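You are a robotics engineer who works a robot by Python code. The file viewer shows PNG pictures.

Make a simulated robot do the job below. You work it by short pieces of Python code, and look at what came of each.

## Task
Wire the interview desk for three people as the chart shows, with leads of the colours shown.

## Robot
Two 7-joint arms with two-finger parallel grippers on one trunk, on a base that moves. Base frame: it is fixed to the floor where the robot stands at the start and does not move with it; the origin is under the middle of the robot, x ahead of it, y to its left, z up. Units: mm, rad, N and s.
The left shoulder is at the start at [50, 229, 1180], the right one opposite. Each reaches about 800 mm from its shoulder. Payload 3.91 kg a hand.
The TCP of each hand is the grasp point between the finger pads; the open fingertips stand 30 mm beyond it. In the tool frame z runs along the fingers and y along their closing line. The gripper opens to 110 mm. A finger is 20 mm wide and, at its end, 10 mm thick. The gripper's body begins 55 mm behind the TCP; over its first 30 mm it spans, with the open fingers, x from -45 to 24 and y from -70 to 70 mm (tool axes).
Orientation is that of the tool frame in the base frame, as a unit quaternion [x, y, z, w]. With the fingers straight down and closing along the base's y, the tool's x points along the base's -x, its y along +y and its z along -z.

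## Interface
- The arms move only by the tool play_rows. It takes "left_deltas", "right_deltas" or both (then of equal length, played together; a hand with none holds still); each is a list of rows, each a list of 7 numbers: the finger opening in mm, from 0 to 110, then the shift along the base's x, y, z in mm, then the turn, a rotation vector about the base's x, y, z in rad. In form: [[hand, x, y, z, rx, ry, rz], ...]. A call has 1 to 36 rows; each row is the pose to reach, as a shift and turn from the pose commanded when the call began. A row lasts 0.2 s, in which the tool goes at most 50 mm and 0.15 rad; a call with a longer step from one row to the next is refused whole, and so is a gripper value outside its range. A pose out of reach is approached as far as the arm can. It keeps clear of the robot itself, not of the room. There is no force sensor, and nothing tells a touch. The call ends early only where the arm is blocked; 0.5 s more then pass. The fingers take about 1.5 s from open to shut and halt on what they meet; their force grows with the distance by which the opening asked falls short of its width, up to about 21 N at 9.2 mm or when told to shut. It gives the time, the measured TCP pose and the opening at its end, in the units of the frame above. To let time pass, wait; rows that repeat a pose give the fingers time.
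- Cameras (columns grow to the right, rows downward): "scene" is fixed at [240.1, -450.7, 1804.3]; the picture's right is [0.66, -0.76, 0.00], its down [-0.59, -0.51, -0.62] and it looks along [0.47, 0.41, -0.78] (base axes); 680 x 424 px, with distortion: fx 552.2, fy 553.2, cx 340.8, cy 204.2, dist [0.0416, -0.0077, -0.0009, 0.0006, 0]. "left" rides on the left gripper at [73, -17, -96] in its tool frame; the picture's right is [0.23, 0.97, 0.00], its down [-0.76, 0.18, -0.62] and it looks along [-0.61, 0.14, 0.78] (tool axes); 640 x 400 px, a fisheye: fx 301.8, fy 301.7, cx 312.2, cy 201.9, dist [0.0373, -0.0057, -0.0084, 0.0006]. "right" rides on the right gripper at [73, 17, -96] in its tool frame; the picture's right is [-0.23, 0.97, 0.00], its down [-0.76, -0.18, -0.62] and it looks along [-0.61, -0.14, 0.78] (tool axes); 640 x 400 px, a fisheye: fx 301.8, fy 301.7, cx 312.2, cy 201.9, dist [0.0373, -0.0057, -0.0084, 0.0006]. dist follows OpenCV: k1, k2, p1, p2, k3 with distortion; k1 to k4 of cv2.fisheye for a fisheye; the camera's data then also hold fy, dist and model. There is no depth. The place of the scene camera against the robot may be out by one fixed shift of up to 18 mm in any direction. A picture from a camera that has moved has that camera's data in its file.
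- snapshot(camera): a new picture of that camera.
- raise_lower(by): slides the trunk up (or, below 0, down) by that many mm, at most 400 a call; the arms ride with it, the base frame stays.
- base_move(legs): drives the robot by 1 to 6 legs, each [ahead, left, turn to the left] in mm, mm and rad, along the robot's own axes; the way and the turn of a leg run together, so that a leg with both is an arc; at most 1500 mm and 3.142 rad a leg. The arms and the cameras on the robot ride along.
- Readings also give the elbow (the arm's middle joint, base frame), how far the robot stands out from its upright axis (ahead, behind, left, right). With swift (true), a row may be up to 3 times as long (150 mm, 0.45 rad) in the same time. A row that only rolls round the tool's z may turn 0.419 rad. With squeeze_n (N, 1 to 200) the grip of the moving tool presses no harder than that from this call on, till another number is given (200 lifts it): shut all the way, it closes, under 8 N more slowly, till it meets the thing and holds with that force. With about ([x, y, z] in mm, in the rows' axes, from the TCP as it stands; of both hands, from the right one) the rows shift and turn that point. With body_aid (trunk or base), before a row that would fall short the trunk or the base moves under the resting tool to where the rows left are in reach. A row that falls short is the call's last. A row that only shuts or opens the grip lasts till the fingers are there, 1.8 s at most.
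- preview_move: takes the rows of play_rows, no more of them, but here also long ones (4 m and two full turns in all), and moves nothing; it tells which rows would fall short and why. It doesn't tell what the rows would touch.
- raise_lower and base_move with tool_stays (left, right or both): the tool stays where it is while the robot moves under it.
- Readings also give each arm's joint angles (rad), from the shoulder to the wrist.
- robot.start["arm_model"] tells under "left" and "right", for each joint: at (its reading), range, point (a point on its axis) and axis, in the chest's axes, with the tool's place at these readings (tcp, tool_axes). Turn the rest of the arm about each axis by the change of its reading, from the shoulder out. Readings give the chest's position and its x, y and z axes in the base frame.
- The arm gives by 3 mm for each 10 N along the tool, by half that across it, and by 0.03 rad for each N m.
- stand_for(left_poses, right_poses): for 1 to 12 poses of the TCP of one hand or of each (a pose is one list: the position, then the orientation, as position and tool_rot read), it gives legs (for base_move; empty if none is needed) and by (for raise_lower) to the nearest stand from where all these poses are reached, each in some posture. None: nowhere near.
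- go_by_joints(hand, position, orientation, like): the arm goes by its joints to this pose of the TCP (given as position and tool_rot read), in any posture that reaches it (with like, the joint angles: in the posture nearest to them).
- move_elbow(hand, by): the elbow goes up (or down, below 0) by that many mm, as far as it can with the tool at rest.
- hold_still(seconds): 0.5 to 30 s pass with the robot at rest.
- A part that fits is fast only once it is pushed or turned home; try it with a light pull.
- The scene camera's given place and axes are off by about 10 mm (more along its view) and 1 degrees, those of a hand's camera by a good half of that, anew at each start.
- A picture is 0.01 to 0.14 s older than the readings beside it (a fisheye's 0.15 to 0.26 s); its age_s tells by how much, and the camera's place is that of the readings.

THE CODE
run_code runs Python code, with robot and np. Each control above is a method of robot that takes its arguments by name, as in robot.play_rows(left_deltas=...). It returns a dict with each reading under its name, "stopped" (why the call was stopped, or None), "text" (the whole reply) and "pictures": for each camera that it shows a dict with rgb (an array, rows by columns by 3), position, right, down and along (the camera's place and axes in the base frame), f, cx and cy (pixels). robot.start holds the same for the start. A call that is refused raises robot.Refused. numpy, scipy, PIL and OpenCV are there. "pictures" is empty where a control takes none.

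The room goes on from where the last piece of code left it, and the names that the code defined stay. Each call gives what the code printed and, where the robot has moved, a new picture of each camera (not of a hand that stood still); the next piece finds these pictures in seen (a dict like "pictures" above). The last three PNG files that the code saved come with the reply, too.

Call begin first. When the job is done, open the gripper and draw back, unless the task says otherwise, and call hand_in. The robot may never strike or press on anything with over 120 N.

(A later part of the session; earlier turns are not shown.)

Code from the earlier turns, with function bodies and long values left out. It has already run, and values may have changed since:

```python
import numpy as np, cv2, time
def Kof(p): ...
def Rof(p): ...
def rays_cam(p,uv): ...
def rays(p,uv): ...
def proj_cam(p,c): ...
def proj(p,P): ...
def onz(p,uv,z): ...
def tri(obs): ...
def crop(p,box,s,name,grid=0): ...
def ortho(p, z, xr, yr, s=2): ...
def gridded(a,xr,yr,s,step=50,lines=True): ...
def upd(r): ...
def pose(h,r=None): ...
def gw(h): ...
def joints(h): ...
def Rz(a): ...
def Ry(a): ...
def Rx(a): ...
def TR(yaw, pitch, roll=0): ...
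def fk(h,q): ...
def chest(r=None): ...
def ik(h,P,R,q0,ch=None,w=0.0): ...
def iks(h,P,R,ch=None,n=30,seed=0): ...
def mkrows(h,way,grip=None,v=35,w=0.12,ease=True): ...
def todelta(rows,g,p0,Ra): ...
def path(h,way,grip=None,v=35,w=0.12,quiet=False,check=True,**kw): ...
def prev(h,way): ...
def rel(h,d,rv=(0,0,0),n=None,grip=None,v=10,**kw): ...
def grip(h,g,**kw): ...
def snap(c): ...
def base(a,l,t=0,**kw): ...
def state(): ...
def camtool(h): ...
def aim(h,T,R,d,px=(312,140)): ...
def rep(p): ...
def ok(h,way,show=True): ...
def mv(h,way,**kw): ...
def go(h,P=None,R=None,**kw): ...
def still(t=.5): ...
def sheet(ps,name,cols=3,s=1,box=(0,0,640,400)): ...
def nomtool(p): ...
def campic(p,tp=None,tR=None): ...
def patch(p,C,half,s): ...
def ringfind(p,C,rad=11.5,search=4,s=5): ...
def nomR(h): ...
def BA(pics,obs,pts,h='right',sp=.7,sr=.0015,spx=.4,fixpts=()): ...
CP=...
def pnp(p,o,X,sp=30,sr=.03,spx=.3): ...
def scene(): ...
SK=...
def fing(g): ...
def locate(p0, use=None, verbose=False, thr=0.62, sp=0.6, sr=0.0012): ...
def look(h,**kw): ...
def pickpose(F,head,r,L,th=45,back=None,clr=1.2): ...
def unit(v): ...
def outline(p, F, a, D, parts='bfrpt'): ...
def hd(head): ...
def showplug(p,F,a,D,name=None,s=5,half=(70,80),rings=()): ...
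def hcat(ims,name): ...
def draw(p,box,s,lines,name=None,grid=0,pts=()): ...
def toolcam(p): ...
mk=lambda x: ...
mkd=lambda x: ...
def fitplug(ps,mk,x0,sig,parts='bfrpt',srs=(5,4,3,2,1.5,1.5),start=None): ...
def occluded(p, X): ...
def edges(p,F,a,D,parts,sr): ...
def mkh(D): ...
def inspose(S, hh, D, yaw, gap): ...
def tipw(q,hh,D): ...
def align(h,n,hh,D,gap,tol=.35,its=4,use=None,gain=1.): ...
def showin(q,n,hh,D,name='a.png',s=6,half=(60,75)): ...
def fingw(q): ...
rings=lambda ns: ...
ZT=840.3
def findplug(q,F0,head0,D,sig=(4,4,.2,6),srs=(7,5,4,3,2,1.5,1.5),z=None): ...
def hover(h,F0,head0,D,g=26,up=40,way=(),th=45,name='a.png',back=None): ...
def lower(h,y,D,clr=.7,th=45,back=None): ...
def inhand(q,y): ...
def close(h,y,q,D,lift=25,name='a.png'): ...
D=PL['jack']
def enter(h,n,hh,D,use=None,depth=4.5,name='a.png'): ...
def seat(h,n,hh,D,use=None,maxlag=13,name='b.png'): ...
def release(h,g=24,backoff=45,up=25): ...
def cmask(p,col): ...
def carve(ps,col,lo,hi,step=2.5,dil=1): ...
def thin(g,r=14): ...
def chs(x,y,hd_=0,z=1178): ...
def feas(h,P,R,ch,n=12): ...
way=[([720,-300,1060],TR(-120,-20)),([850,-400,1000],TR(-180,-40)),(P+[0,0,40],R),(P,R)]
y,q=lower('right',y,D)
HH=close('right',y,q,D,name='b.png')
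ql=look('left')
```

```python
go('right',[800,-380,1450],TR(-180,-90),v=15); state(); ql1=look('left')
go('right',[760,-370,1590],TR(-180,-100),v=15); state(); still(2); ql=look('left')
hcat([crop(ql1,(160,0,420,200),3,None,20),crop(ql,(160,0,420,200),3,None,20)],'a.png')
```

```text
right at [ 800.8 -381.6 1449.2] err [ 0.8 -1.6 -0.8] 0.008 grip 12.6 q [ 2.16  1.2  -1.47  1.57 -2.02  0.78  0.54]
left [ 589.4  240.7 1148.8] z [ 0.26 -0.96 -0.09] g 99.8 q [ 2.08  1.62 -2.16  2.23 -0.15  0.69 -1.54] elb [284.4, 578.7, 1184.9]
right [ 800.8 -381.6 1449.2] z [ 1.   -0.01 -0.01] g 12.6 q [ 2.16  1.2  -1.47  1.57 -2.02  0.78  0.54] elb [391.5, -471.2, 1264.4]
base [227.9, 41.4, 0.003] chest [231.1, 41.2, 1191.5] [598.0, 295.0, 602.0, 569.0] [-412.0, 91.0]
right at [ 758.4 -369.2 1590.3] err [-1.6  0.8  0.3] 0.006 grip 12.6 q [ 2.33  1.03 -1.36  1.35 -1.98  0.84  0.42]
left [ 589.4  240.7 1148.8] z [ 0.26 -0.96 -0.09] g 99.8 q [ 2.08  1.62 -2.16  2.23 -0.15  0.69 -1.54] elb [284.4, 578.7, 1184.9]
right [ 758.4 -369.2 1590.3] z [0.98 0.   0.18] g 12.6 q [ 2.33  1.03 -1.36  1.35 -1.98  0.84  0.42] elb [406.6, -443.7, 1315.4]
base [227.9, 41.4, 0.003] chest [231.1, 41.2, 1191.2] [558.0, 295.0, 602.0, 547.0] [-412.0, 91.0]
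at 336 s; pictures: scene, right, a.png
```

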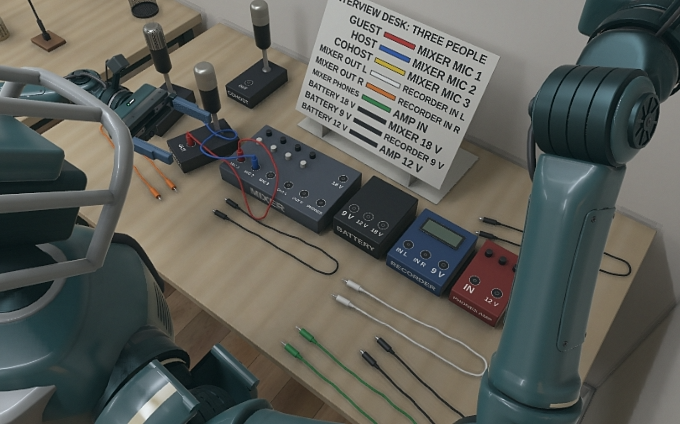

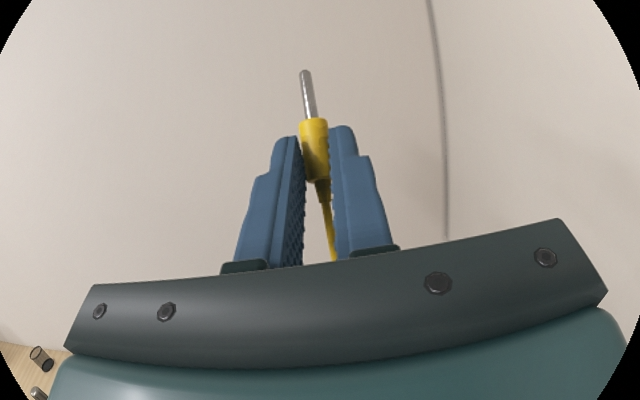

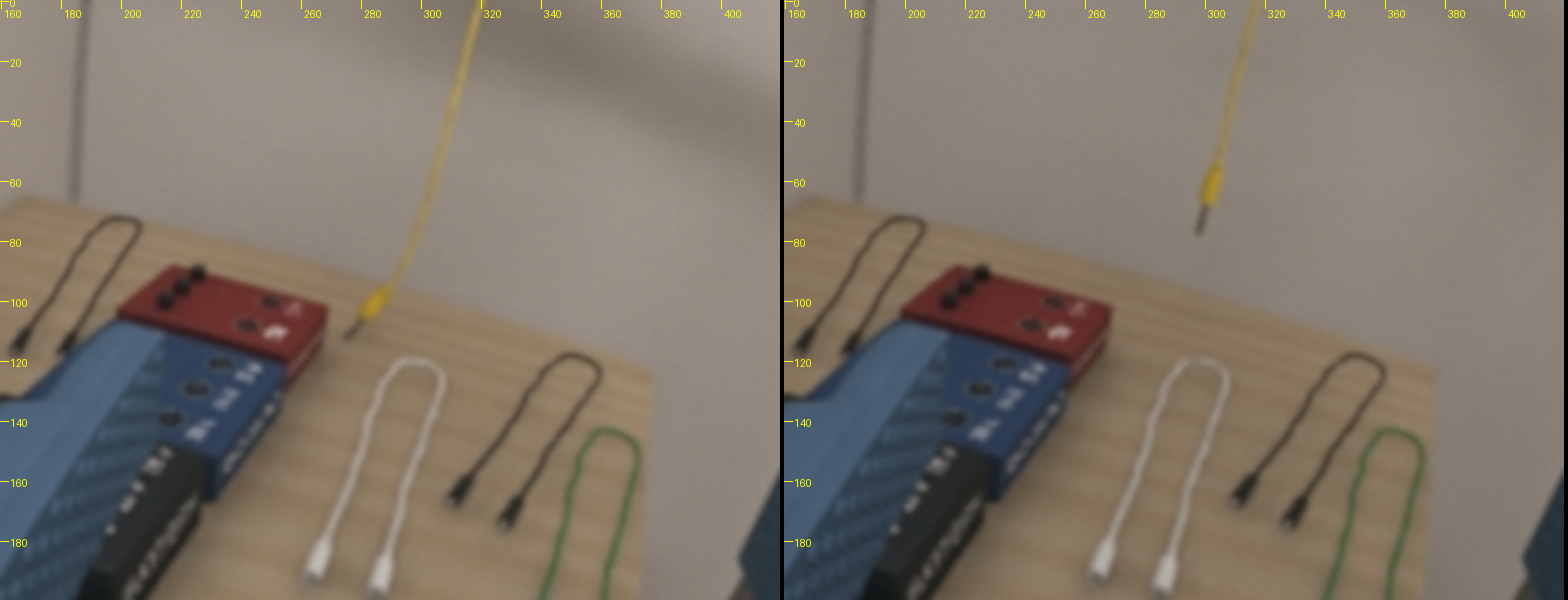

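```python
d=rays(ql,(297.5,77))[0]; print(ql['position']+d*(-370-ql['position'][1])/d[1])
mv('left',[([580,330,1160],TR(50,-20)),([540,400,1200],TR(0,15))])
go('right',[630,-170,1590],TR(-120,-95),v=15,w=.06); state(); still(2)
Sp=scene(); crop(Sp,(200,100,680,424),3,'a.png',20)
```

```text
[ 764.36 -370.    952.71]
left at [ 539.9  399.5 1200.5] err [-0.1 -0.5  0.5] 0.0065 grip 99.8 q [ 2.45  1.48 -1.72  2.19 -1.24  1.92 -2.38]
right at [ 632.4 -170.9 1590.8] err [ 2.4 -0.9  0.8] 0.0022 grip 12.6 q [ 2.2   0.97 -1.03  1.46 -0.89  0.96 -0.1 ]
left [ 540.1  399.4 1200.5] z [ 0.25  0.   -0.97] g 99.8 q [ 2.45  1.48 -1.72  2.19 -1.24  1.92 -2.38] elb [313.1, 576.8, 1224.0]
right [ 632.4 -170.9 1590.8] z [0.5  0.86 0.09] g 12.6 q [ 2.2   0.97 -1.03  1.46 -0.89  0.96 -0.1 ] elb [428.2, -433.8, 1310.7]
base [227.9, 41.4, 0.003] chest [230.9, 40.6, 1191.5] [430.0, 295.0, 599.0, 543.0] [-412.0, 91.0]
at 349 s; pictures: scene, right, left, a.png
```

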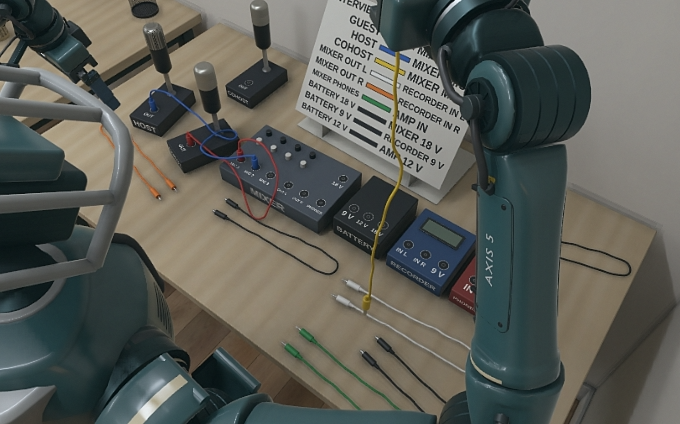

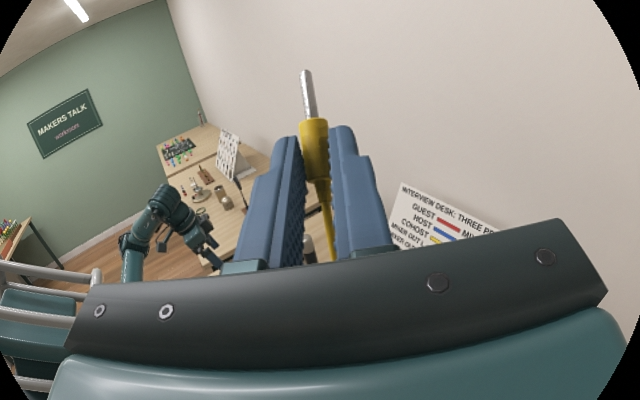

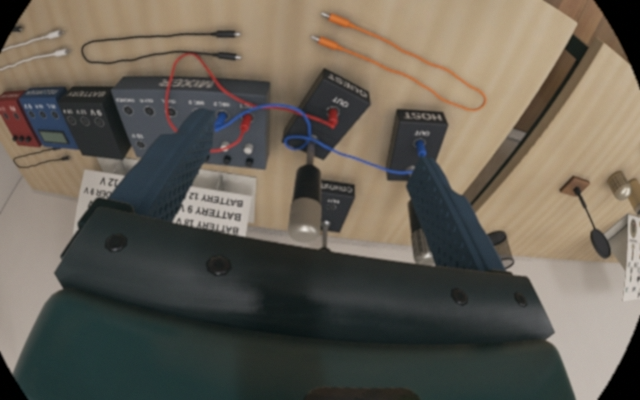

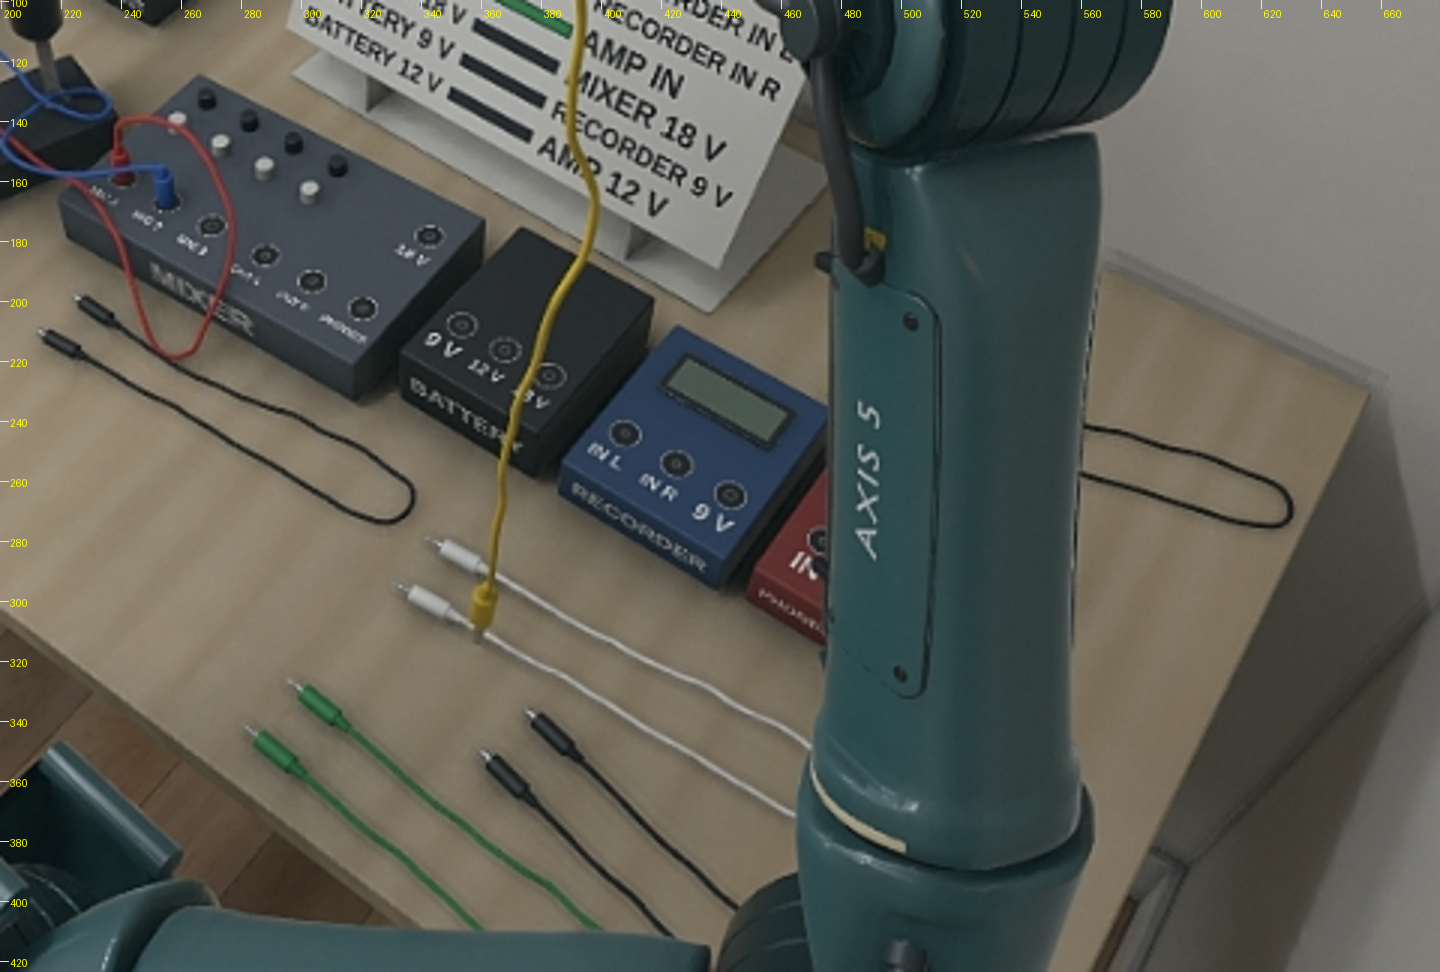

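```python
print(onz(Sp,(359,313),950))
base(-50,400); still(2)
go('right',[575,360,1500],TR(-95,-90),v=12,w=.05); still(3); state()
Sp=scene(); crop(Sp,(60,60,360,330),4,'a.png',20)
```

```text
[ 621.19 -150.9   950.  ]
base None [180.4, 442.9, 0.011] [429.0, 295.0, 599.0, 543.0]
right at [ 577.5  359.1 1500.2] err [ 2.5 -0.9  0.2] 0.0042 grip 12.6 q [ 1.88  0.79 -0.92  1.6  -0.66  0.91 -0.36]
left [ 485.   802.4 1201.1] z [ 0.25  0.01 -0.97] g 99.8 q [ 2.45  1.48 -1.72  2.19 -1.24  1.92 -2.38] elb [255.5, 980.6, 1224.7]
right [ 577.5  359.3 1500. ] z [0.09 1.   0.01] g 12.6 q [ 1.88  0.79 -0.93  1.6  -0.66  0.91 -0.36] elb [449.1, 5.8, 1273.6]
base [180.4, 443.2, 0.011] chest [177.2, 443.6, 1190.7] [448.0, 295.0, 599.0, 511.0] [-411.0, 92.0]
at 365 s; pictures: scene, right, left, a.png
```

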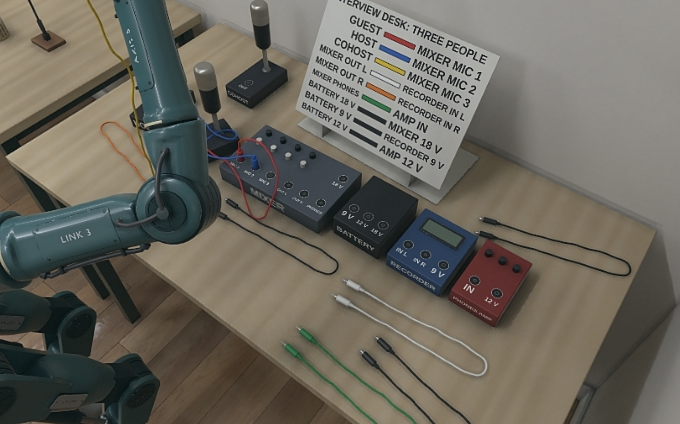

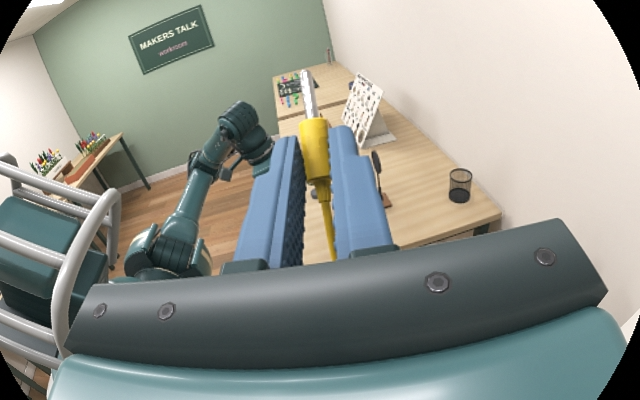

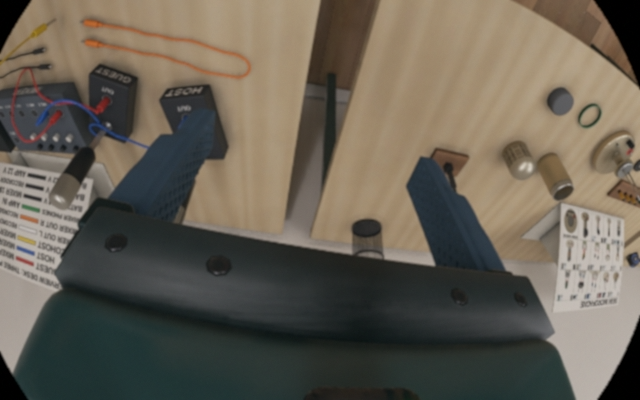

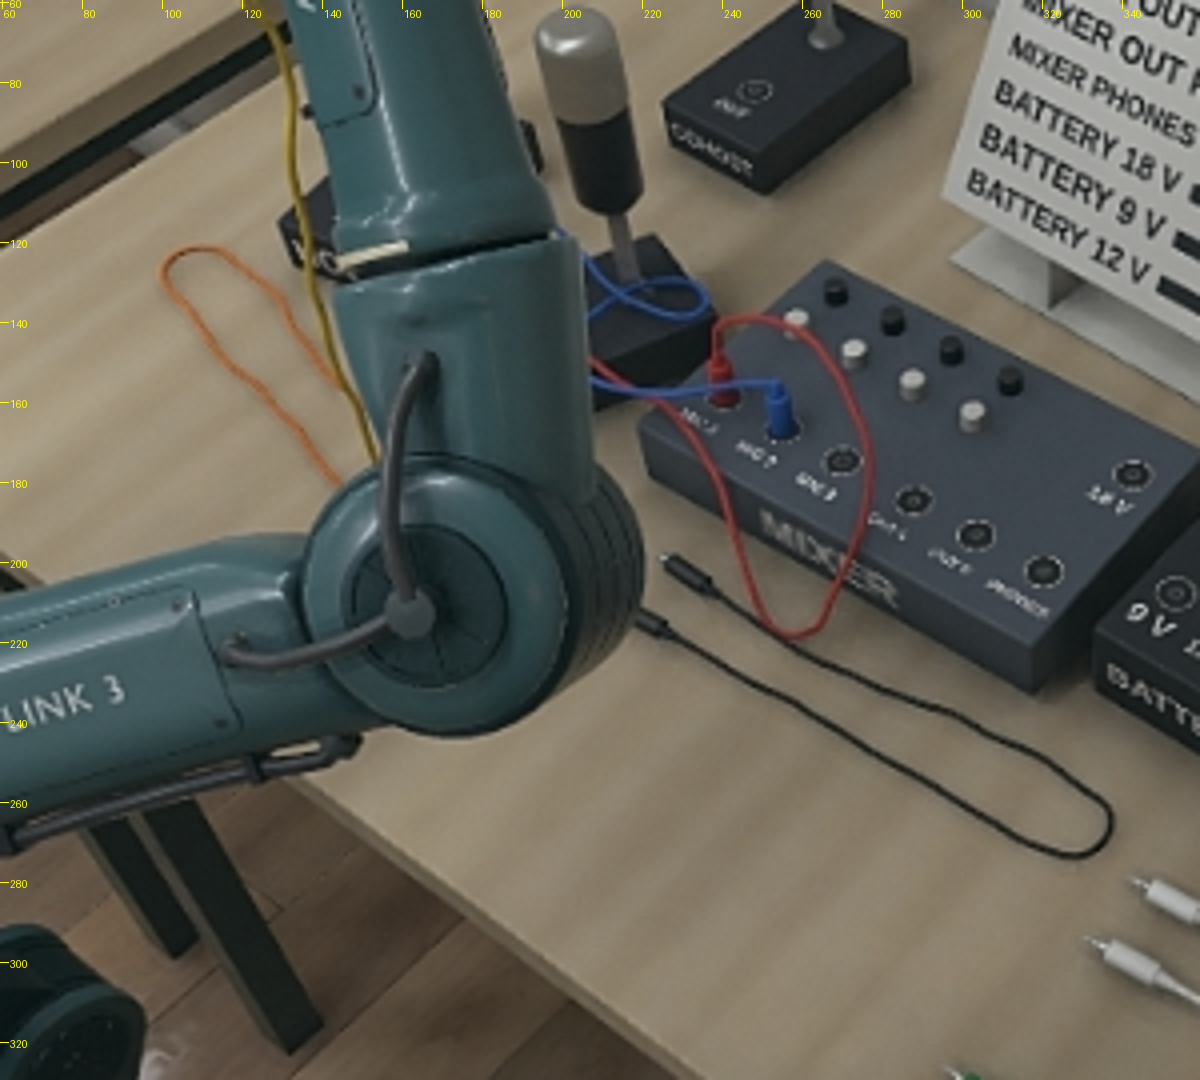

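```python
mv('left',[([540,740,1170],TR(50,-20)),([560,630,1120],TR(95,-65))])
ql0=look('left')
go('right',[578,335,1465],v=8,quiet=True); ql1=look('left')
go('right',[585,240,1330],TR(-90,-75),v=12,w=.05); ql2=look('left')
hcat([crop(x,(160,0,460,260),2.2,None,20) for x in(ql0,ql1,ql2)],'a.png')
```

```text
left at [ 560.1  631.3 1120.3] err [0.1 1.3 0.3] 0.0063 grip 99.8 q [ 1.9   1.38 -1.9   2.07 -0.5   0.87 -1.22]
right at [ 585.4  240.6 1330.1] err [0.4 0.6 0.1] 0.003 grip 12.6 q [ 1.51  1.14 -0.86  1.7  -0.52  1.3  -0.75]
at 378 s; pictures: scene, right, left, a.png
```

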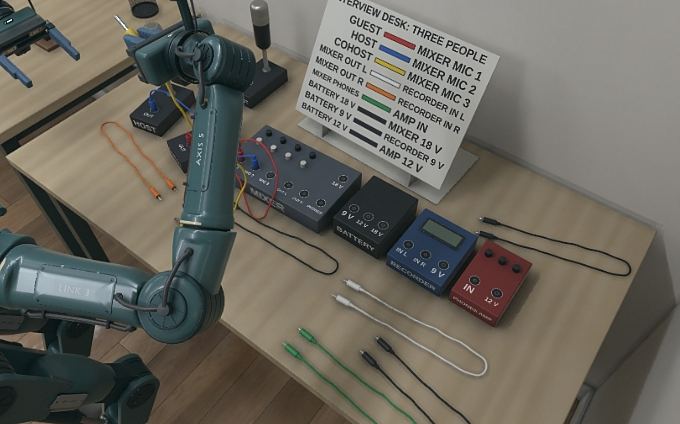

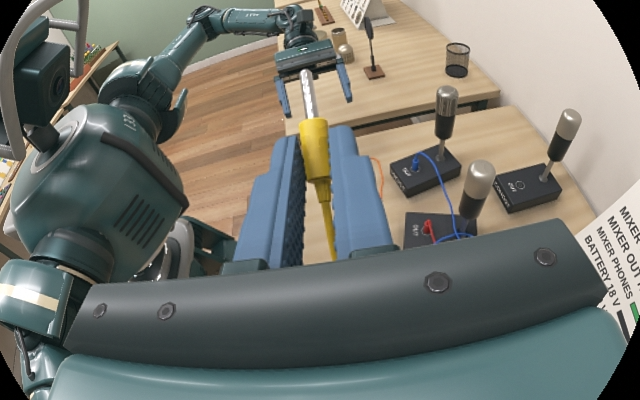

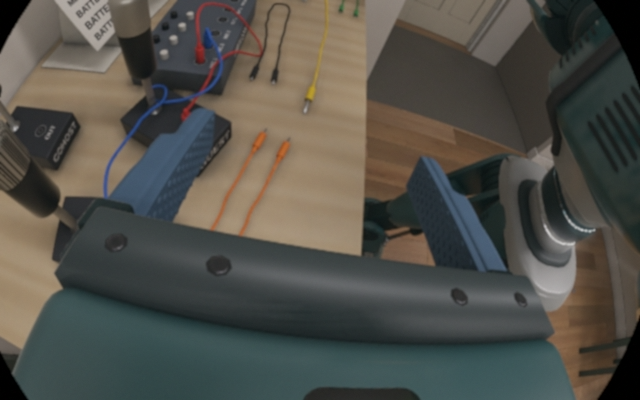

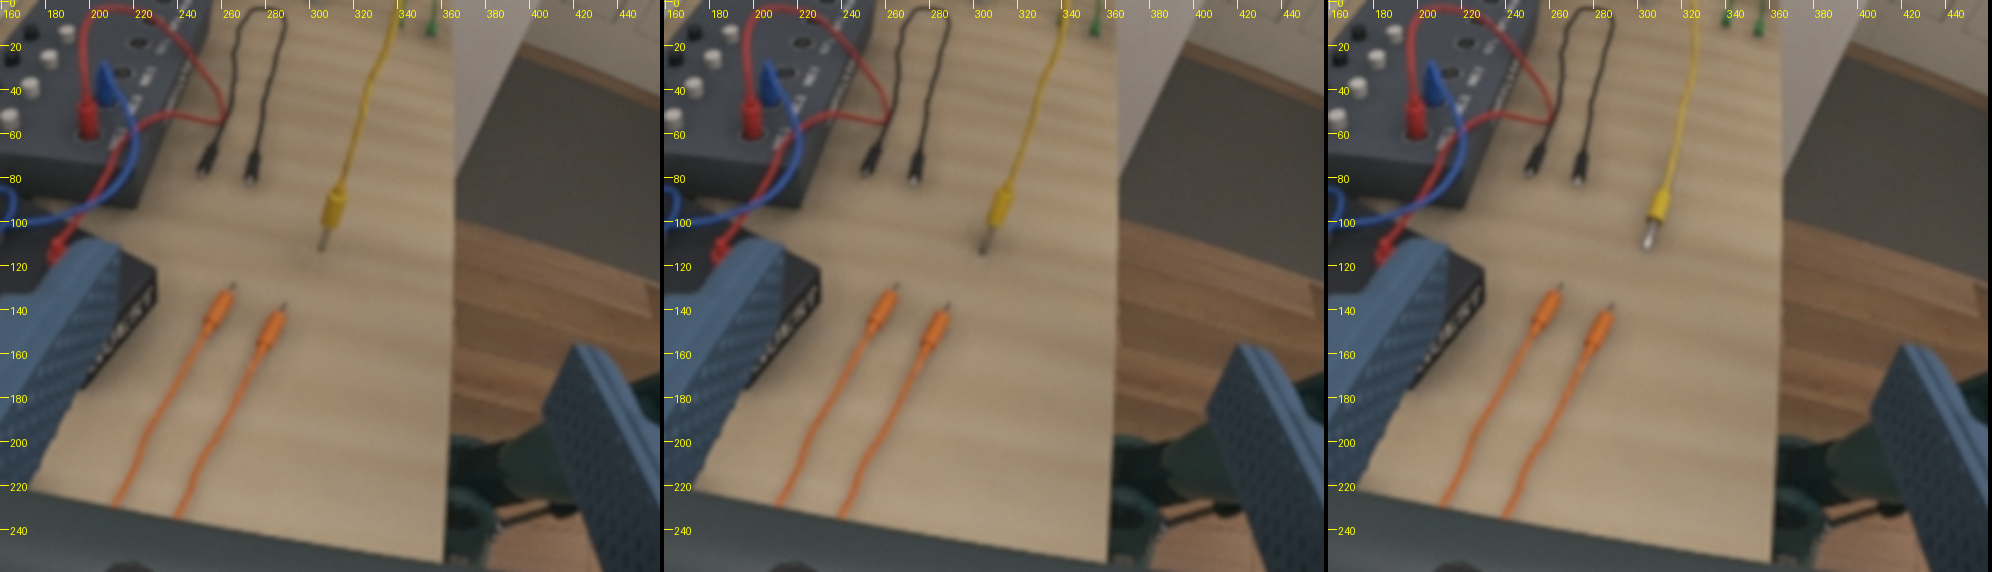

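```python
mv('right',[([600,200,1080],TR(-85,-45)),([620,210,1010],TR(-60,-15))],v=18,w=.07); ql1=look('left')
mv('right',[([660,230,990],TR(5,45))],v=18,w=.07); ql2=look('left'); q=look('right',verbose=True)
hcat([crop(x,(160,0,460,260),2.2,None,20) for x in(ql1,ql2)]+[crop(q,(100,0,500,260),2.2,None,20)],'a.png')
```

```text
right at [ 620.5  211.4 1009.8] err [ 0.5  1.4 -0.2] 0.0079 grip 12.6 q [ 1.34  0.97 -1.28  1.77 -1.43  1.63 -1.29]
right at [658.9 226.3 989.7] err [-1.1 -3.7 -0.3] 0.0066 grip 12.6 q [ 1.26  1.08 -1.48  2.23 -2.53  1.18 -1.9 ]
locate ['OR', 'PH'] corr [0.14 0.37 0.29] [ 0.02 -0.19  0.13] res 0.0675
at 391 s; pictures: scene, right
```

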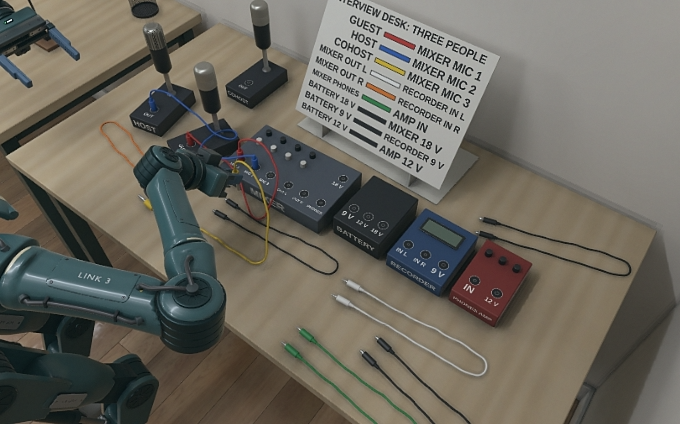

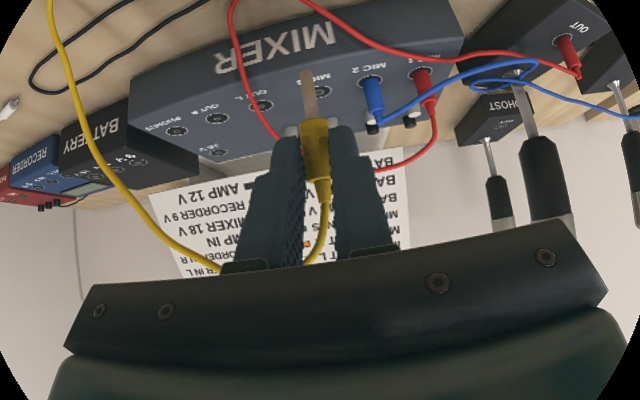

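```python
h3,e=fitplug([toolcam(q)],mkh(D),HH,[.3,1,.4,.25,1],'bfr'); print(HH,h3,e)
P,R=inspose(SK['M3'],HH,D,5,14); go('right',P,R,v=15)
U=['M3','OL','OR','PH']
q,e=enter('right','M3',HH,D,U)
if e[2]<-2.5 and np.linalg.norm(e[:2])<1.3: seat('right','M3',HH,D,U)
```

```text
[-5.28 -0.06 25.76 44.68 -0.33] [-5.18  0.3  25.71 44.72 -0.3 ] 0.45
right at [753.9 236.9 968.7] err [0.25 2.48 0.58] 0.006 grip 12.6 q [ 1.29  0.89 -1.51  1.84 -2.47  1.02 -2.03]
align M3 err [-0.46 -1.74 -5.66] tilt [ 0.5  -0.15] ['M3', 'OL', 'OR', 'PH']
align M3 err [ 0.57 -0.27 -0.15] tilt [-0.42 -0.09] ['M3', 'OL', 'OR', 'PH']
align M3 err [ 0.51 -0.15 -6.83] tilt [-0.42 -0.09] ['M3', 'OL', 'OR', 'PH']
align M3 err [ 0.45 -0.06  0.7 ] tilt [-0.33 -0.11] ['M3', 'OL', 'OR', 'PH']
align M3 err [-0.41  0.07  0.22] tilt [-0.36 -0.12] ['M3', 'OL', 'OR', 'PH']
align M3 err [-0.49 -0.    0.09] tilt [-0.36 -0.12] ['M3', 'OL', 'OR', 'PH']
entered [-0.36 -0.72 -4.22] [-0.5  -0.27] ['M3', 'OL', 'OR', 'PH']
seat cmd -10.5 [ 0.05 -0.59 -8.98] [-0.33 -0.27] ['M3', 'OL', 'OR', 'PH']
seat cmd -16.5 [  0.19  -0.4  -13.75] [-0.36 -0.  ] ['M3', 'OL', 'OR', 'PH']
seat cmd -22.5 [  0.53  -0.2  -16.76] [0.13 0.02] ['M3', 'OL', 'OR', 'PH']
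seat cmd -28.5 [  1.06  -0.08 -18.79] [0.64 0.02] ['M3', 'OL', 'OR', 'PH']
seat cmd -32.8 [  1.01  -0.03 -24.  ] [0.68 0.03] ['M3', 'OL', 'OR']
seat cmd -38.0 [  0.94  -0.03 -28.91] [0.6  0.01] ['OL', 'OR']
seat cmd -40.0 [  0.96   0.01 -28.85] [0.86 0.11] ['OL', 'OR']
done True after light pull [ -0.03  -0.1  -28.9 ] ['OL', 'OR', 'PH']
at 413 s; pictures: scene, right, a.png, b.png
```

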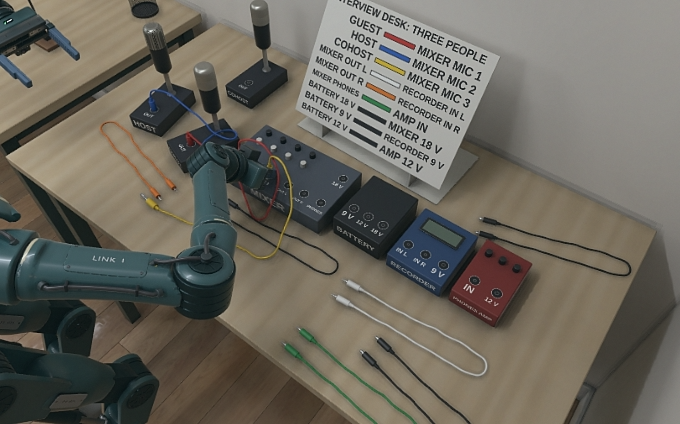

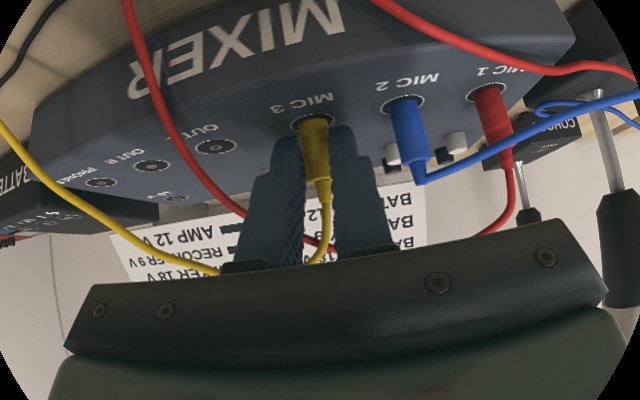

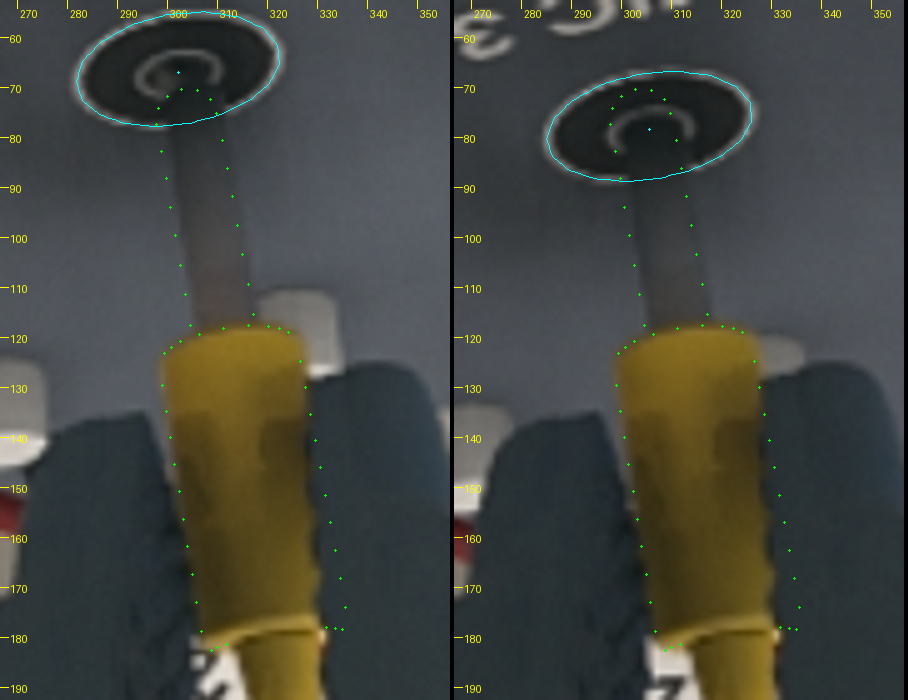

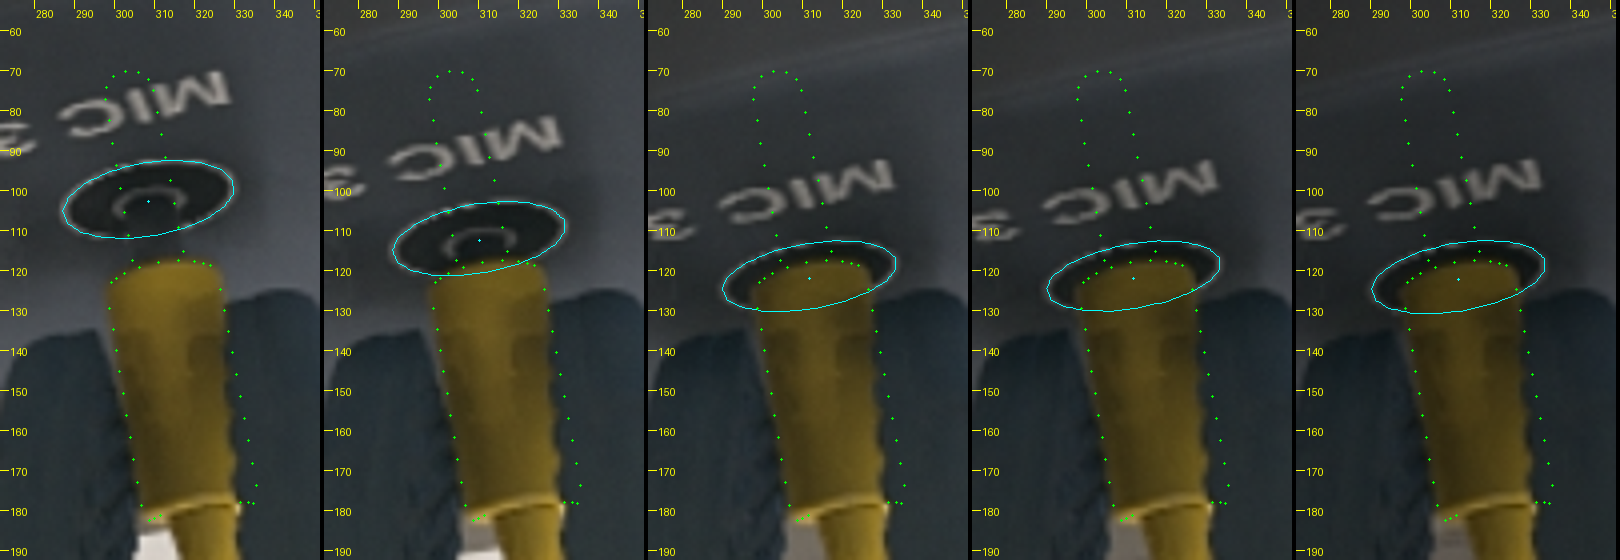

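```python
rel('right',[0,0,-14.5],v=3); q=look('right',use=U); print(tipw(q,HH,D)[0]-SK['M3'],list(q['rings'])); a=showin(q,'M3',HH,D,None,6,(40,70))
rel('right',[0,0,14],v=3); q=look('right',use=U); print(tipw(q,HH,D)[0]-SK['M3'],list(q['rings']))
b=showin(q,'M3',HH,D,None,6,(40,70))
q=release('right'); hcat([a,b,crop(q,(260,60,460,200),6,None)],'a.png')
```

```text
[  0.57   0.33 -28.86] ['OL', 'OR']
[ -0.3    0.   -29.03] ['OL', 'OR']
at 420 s; pictures: scene, right
```

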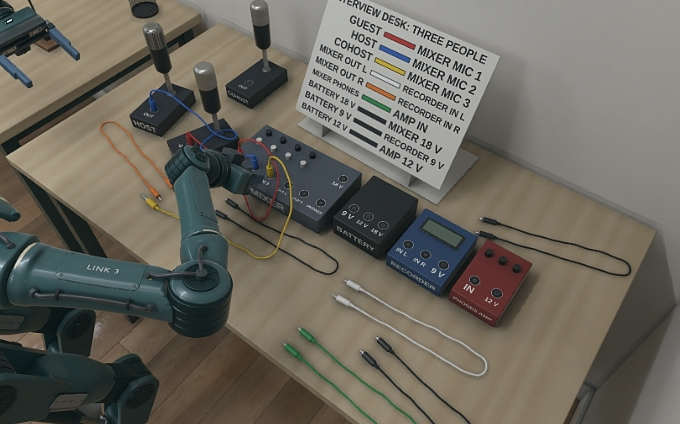

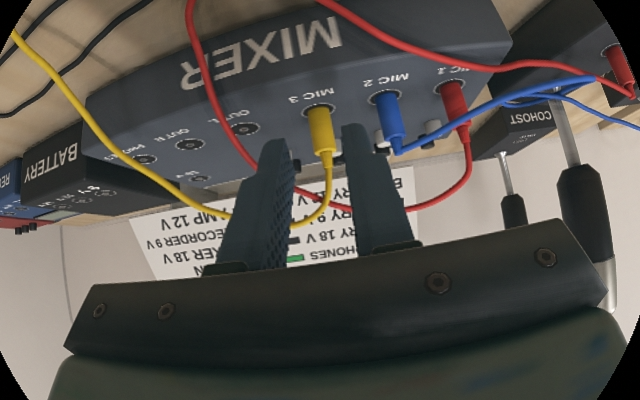

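View /workdir/runs/start0/a.png

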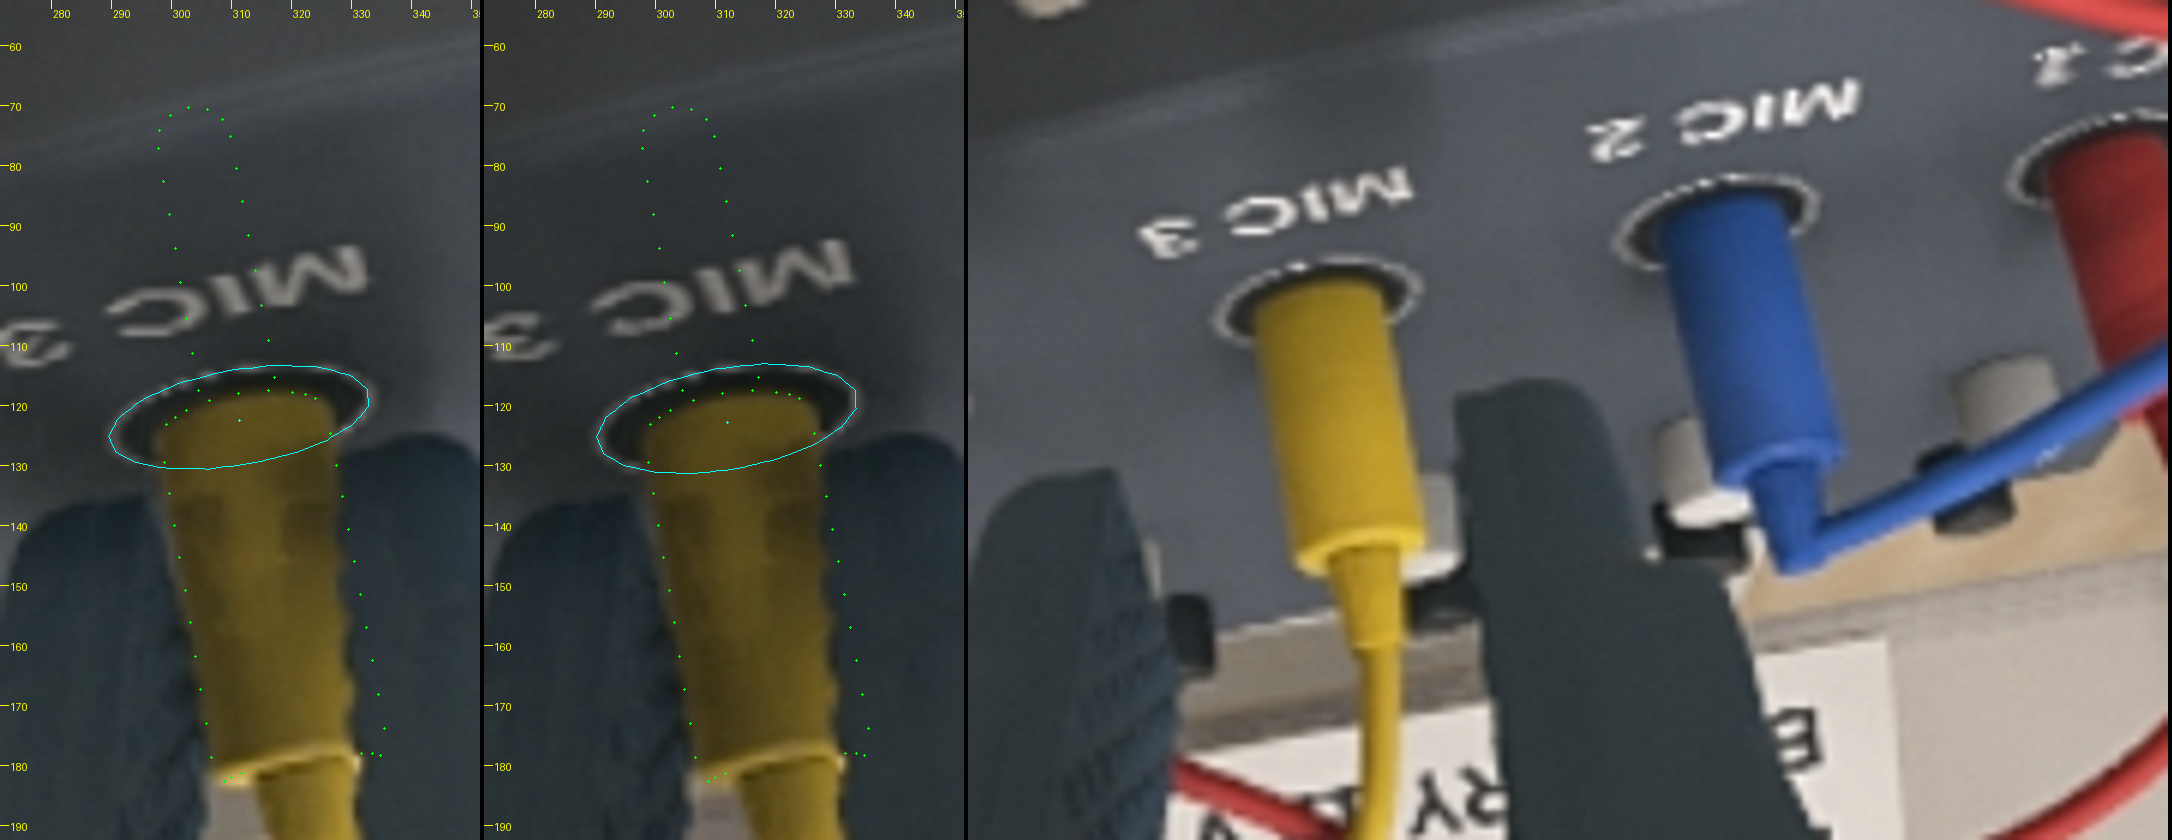

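```python
mv('left',[([540,740,1170],TR(50,-20)),([490,800,1220],TR(0,15))])
mv('right',[([620,250,1030],TR(-10,25)),([560,310,990],TR(-85,-45))])
q=look('right',verbose=True); xr=(450,720);yr=(200,520)
gridded(ortho(q,ZT+6.5,xr,yr,4),xr,yr,4,20,False).save('b.png')
```

```text
left at [ 489.7  798.5 1220.7] err [-0.3 -1.5  0.7] 0.0023 grip 99.8 q [ 2.35  1.44 -1.58  2.15 -1.23  1.94 -2.37]
right at [560.  309.9 990.8] err [ 0.  -0.1  0.8] 0.0047 grip 23.6 q [ 1.    1.08 -1.13  2.05 -1.26  1.07 -0.89]
locate ['GU'] corr [0.48 0.1  0.39] [ 0.23 -0.4  -0.16] res 0.027
at 432 s; pictures: scene, right, left, b.png
```

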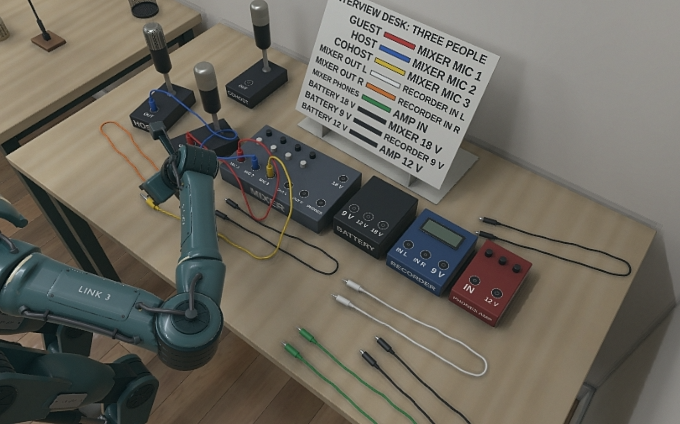

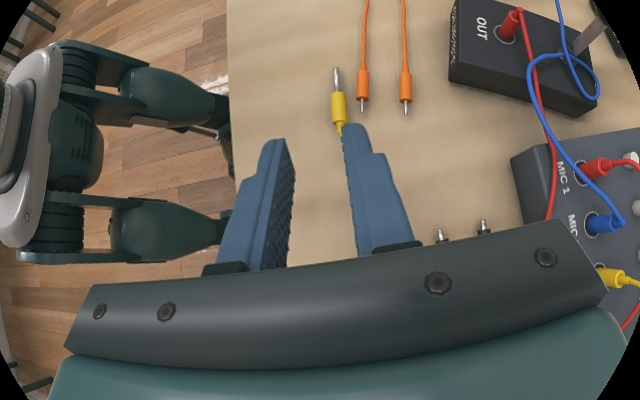

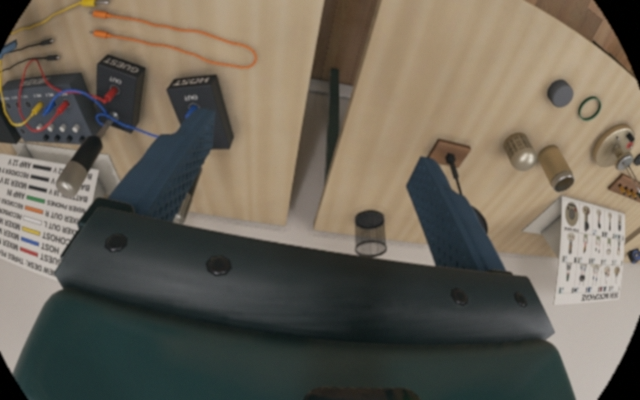

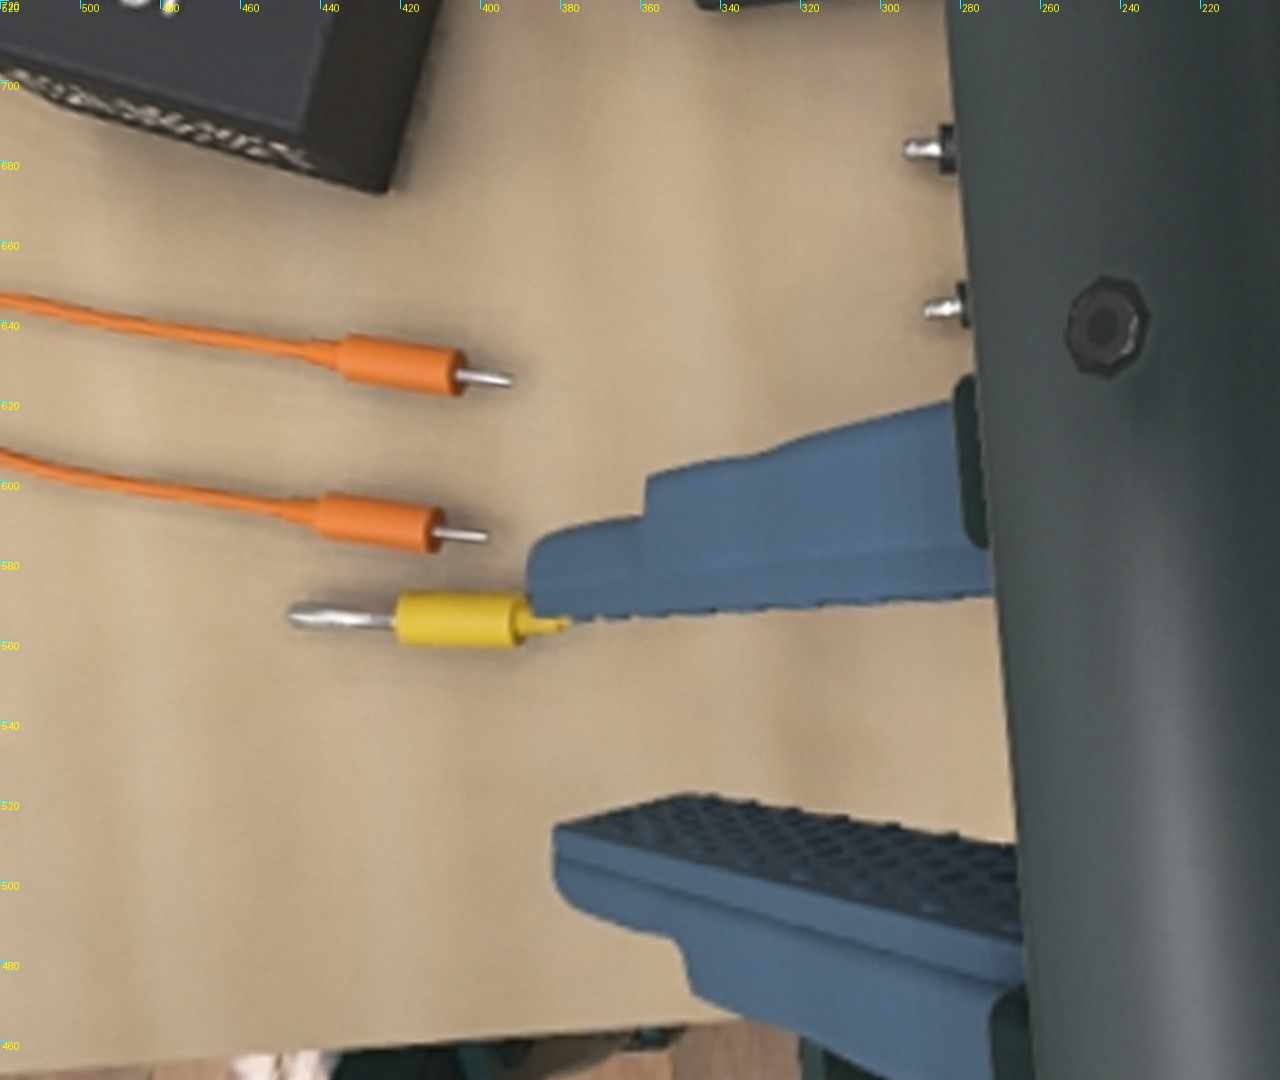

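```python
MICS=[np.array([790,430.]),np.array([808,628.]),np.array([1032,513.])]
def armpts(h,q,ch):
    c,Rc_=ch; p,R,pts,axs=fk(h,q); W=lambda v: v@Rc_.T+c
    el,wr,tp=W(pts[3]),W(pts[5]),W(p); Rw=Rc_@R
    S=[(el+(wr-el)*t,55 if t<.15 else 42) for t in np.linspace(0,1,13)]+[(wr,58)]+[(tp+Rw@[0,0,-z],48) for z in(110,150)]
    S+=[(tp+Rw@[x,y,-z],18) for x in(-30,10) for y in(-42,0,42) for z in(70,100)]+[(tp+Rw@[73,15 if h=='right' else -15,-106],32)]
    return S
def micclear(h,q,ch):
    out=[]
    for m in MICS:
        out.append(min(np.linalg.norm(X-np.r_[m,np.clip(X[2],960,1062)])-20-r for X,r in armpts(h,q,ch)))
    return np.array(out)
def options(h,P,R,ch,n=25):
    s=[t for t in iks(h,P,R,ch,n) if t[1][5]>0 and t[1][2]<0 and t[1][4]<0 and t[0]>.1]
    s=sorted(s,key=lambda t:t[2][2])
    return [(t[2].round().tolist(),round(float(t[0]),2),micclear(h,t[1],ch).round().tolist()) for t in (s[:1]+s[len(s)//2:len(s)//2+1]+s[-1:])]
for th,hh in [(45,np.array([-5.5,0,27,45,0])),(30,np.array([-6.6,0,24,30,0]))]:
    for h,yaw,b in [('left',-5,(250,200)),('left',0,(250,280)),('left',-5,(250,280)),('right',-10,(230,520)),('right',60,(230,480,30))]:
        P,R=inspose(SK['CO'],hh,D,yaw,0); print(th,h,yaw,b,options(h,P,R,chs(*b)))
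for px in [(497,200),(548,130),(365,215)]:
    d=rays(ql2,px)[0]; print(px,[ (ql2['position']+d*(yy-ql2['position'][1])/d[1]).round() for yy in (443,570)])
```

```text
45 left -5 (250, 200) [([523.0, 615.0, 1068.0], 0.21, [23.0, 25.0, 78.0]), ([553.0, 604.0, 1217.0], 0.24, [23.0, 25.0, 78.0]), ([553.0, 604.0, 1217.0], 0.24, [23.0, 25.0, 78.0])]
45 left 0 (250, 280) [([553.0, 669.0, 1097.0], 0.49, [10.0, 38.0, 78.0]), ([553.0, 669.0, 1097.0], 0.49, [10.0, 38.0, 78.0]), ([553.0, 669.0, 1097.0], 0.49, [10.0, 38.0, 78.0])]
45 left -5 (250, 280) [([533.0, 609.0, 999.0], 0.11, [23.0, 25.0, 78.0]), ([549.0, 675.0, 1094.0], 0.52, [23.0, 25.0, 78.0]), ([549.0, 675.0, 1094.0], 0.52, [23.0, 25.0, 78.0])]
45 right -10 (230, 520) [([573.0, 360.0, 1100.0], 0.16, [17.0, 11.0, 77.0]), ([578.0, 357.0, 1122.0], 0.25, [18.0, 11.0, 77.0]), ([578.0, 357.0, 1122.0], 0.25, [18.0, 11.0, 77.0])]
45 right 60 (230, 480, 30) [([678.0, 198.0, 1199.0], 0.38, [36.0, 131.0, 46.0]), ([678.0, 198.0, 1199.0], 0.38, [36.0, 131.0, 46.0]), ([678.0, 198.0, 1199.0], 0.38, [36.0, 131.0, 46.0])]
30 left -5 (250, 200) [([571.0, 579.0, 1196.0], 0.1, [39.0, 48.0, 53.0]), ([571.0, 579.0, 1196.0], 0.1, [39.0, 48.0, 53.0]), ([571.0, 579.0, 1196.0], 0.1, [39.0, 48.0, 53.0])]
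30 left 0 (250, 280) [([570.0, 581.0, 1043.0], 0.13, [29.0, 44.0, 53.0]), ([580.0, 635.0, 1129.0], 0.41, [29.0, 41.0, 53.0]), ([591.0, 606.0, 1225.0], 0.23, [29.0, 56.0, 53.0])]
30 left -5 (250, 280) [([571.0, 607.0, 1062.0], 0.12, [39.0, 33.0, 53.0]), ([578.0, 639.0, 1127.0], 0.29, [39.0, 34.0, 53.0]), ([589.0, 618.0, 1216.0], 0.32, [39.0, 48.0, 53.0])]
30 right -10 (230, 520) []
30 right 60 (230, 480, 30) []
(497, 200) [array([251., 443., 914.]), array([ 415.,  570., 1071.])]
(548, 130) [array([ 305.,  443., 1072.]), array([ 441.,  570., 1149.])]
(365, 215) [array([416., 443., 747.]), array([496., 570., 989.])]
at 432 s; pictures: none, as the robot has not moved
```

```python
br=tri([(Sp,(1323/3,568/3)),(ql,(144,120))]); print('chart bottom right',br)
print('bottom left',onz(Sp,(887/3,330/3),br[0][2]))
print(tri([(Sp,(887/3,330/3)),(CP[1],(484,173))]),tri([(Sp,(1323/3,568/3)),(CP[1],(224,237))]))
d=rays(Sp,(1500/3,168/3))[0]; print('top right',[ (Sp['position']+d*(yy-Sp['position'][1])/d[1]).round() for yy in(br[0][1],br[0][1]+8)])
y,q=hover('right',[565.3,420],89,D,g=18)
```

```text
chart bottom right (array([991.18, -76.39, 891.97]), array([2.22, 2.22]))
bottom left [964.25 338.46 891.97]
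(array([993.27, 377.3 , 856.28]), array([7.44, 7.44])) (array([989.9, -75.9, 893.9]), array([2.83, 2.83]))
top right [array([1117.,  -76., 1166.]), array([1136.,  -68., 1151.])]
right at [565.5 386.2 909.2] err [ 0.81  1.38 -0.08] 0.0046 grip 18.0 q [ 0.92  0.85 -1.3   1.98 -1.6   0.84 -0.64]
plug [565.94 417.89 846.92  89.07] 0.21 ['GU']
at 435 s; pictures: scene, right, a.png
```

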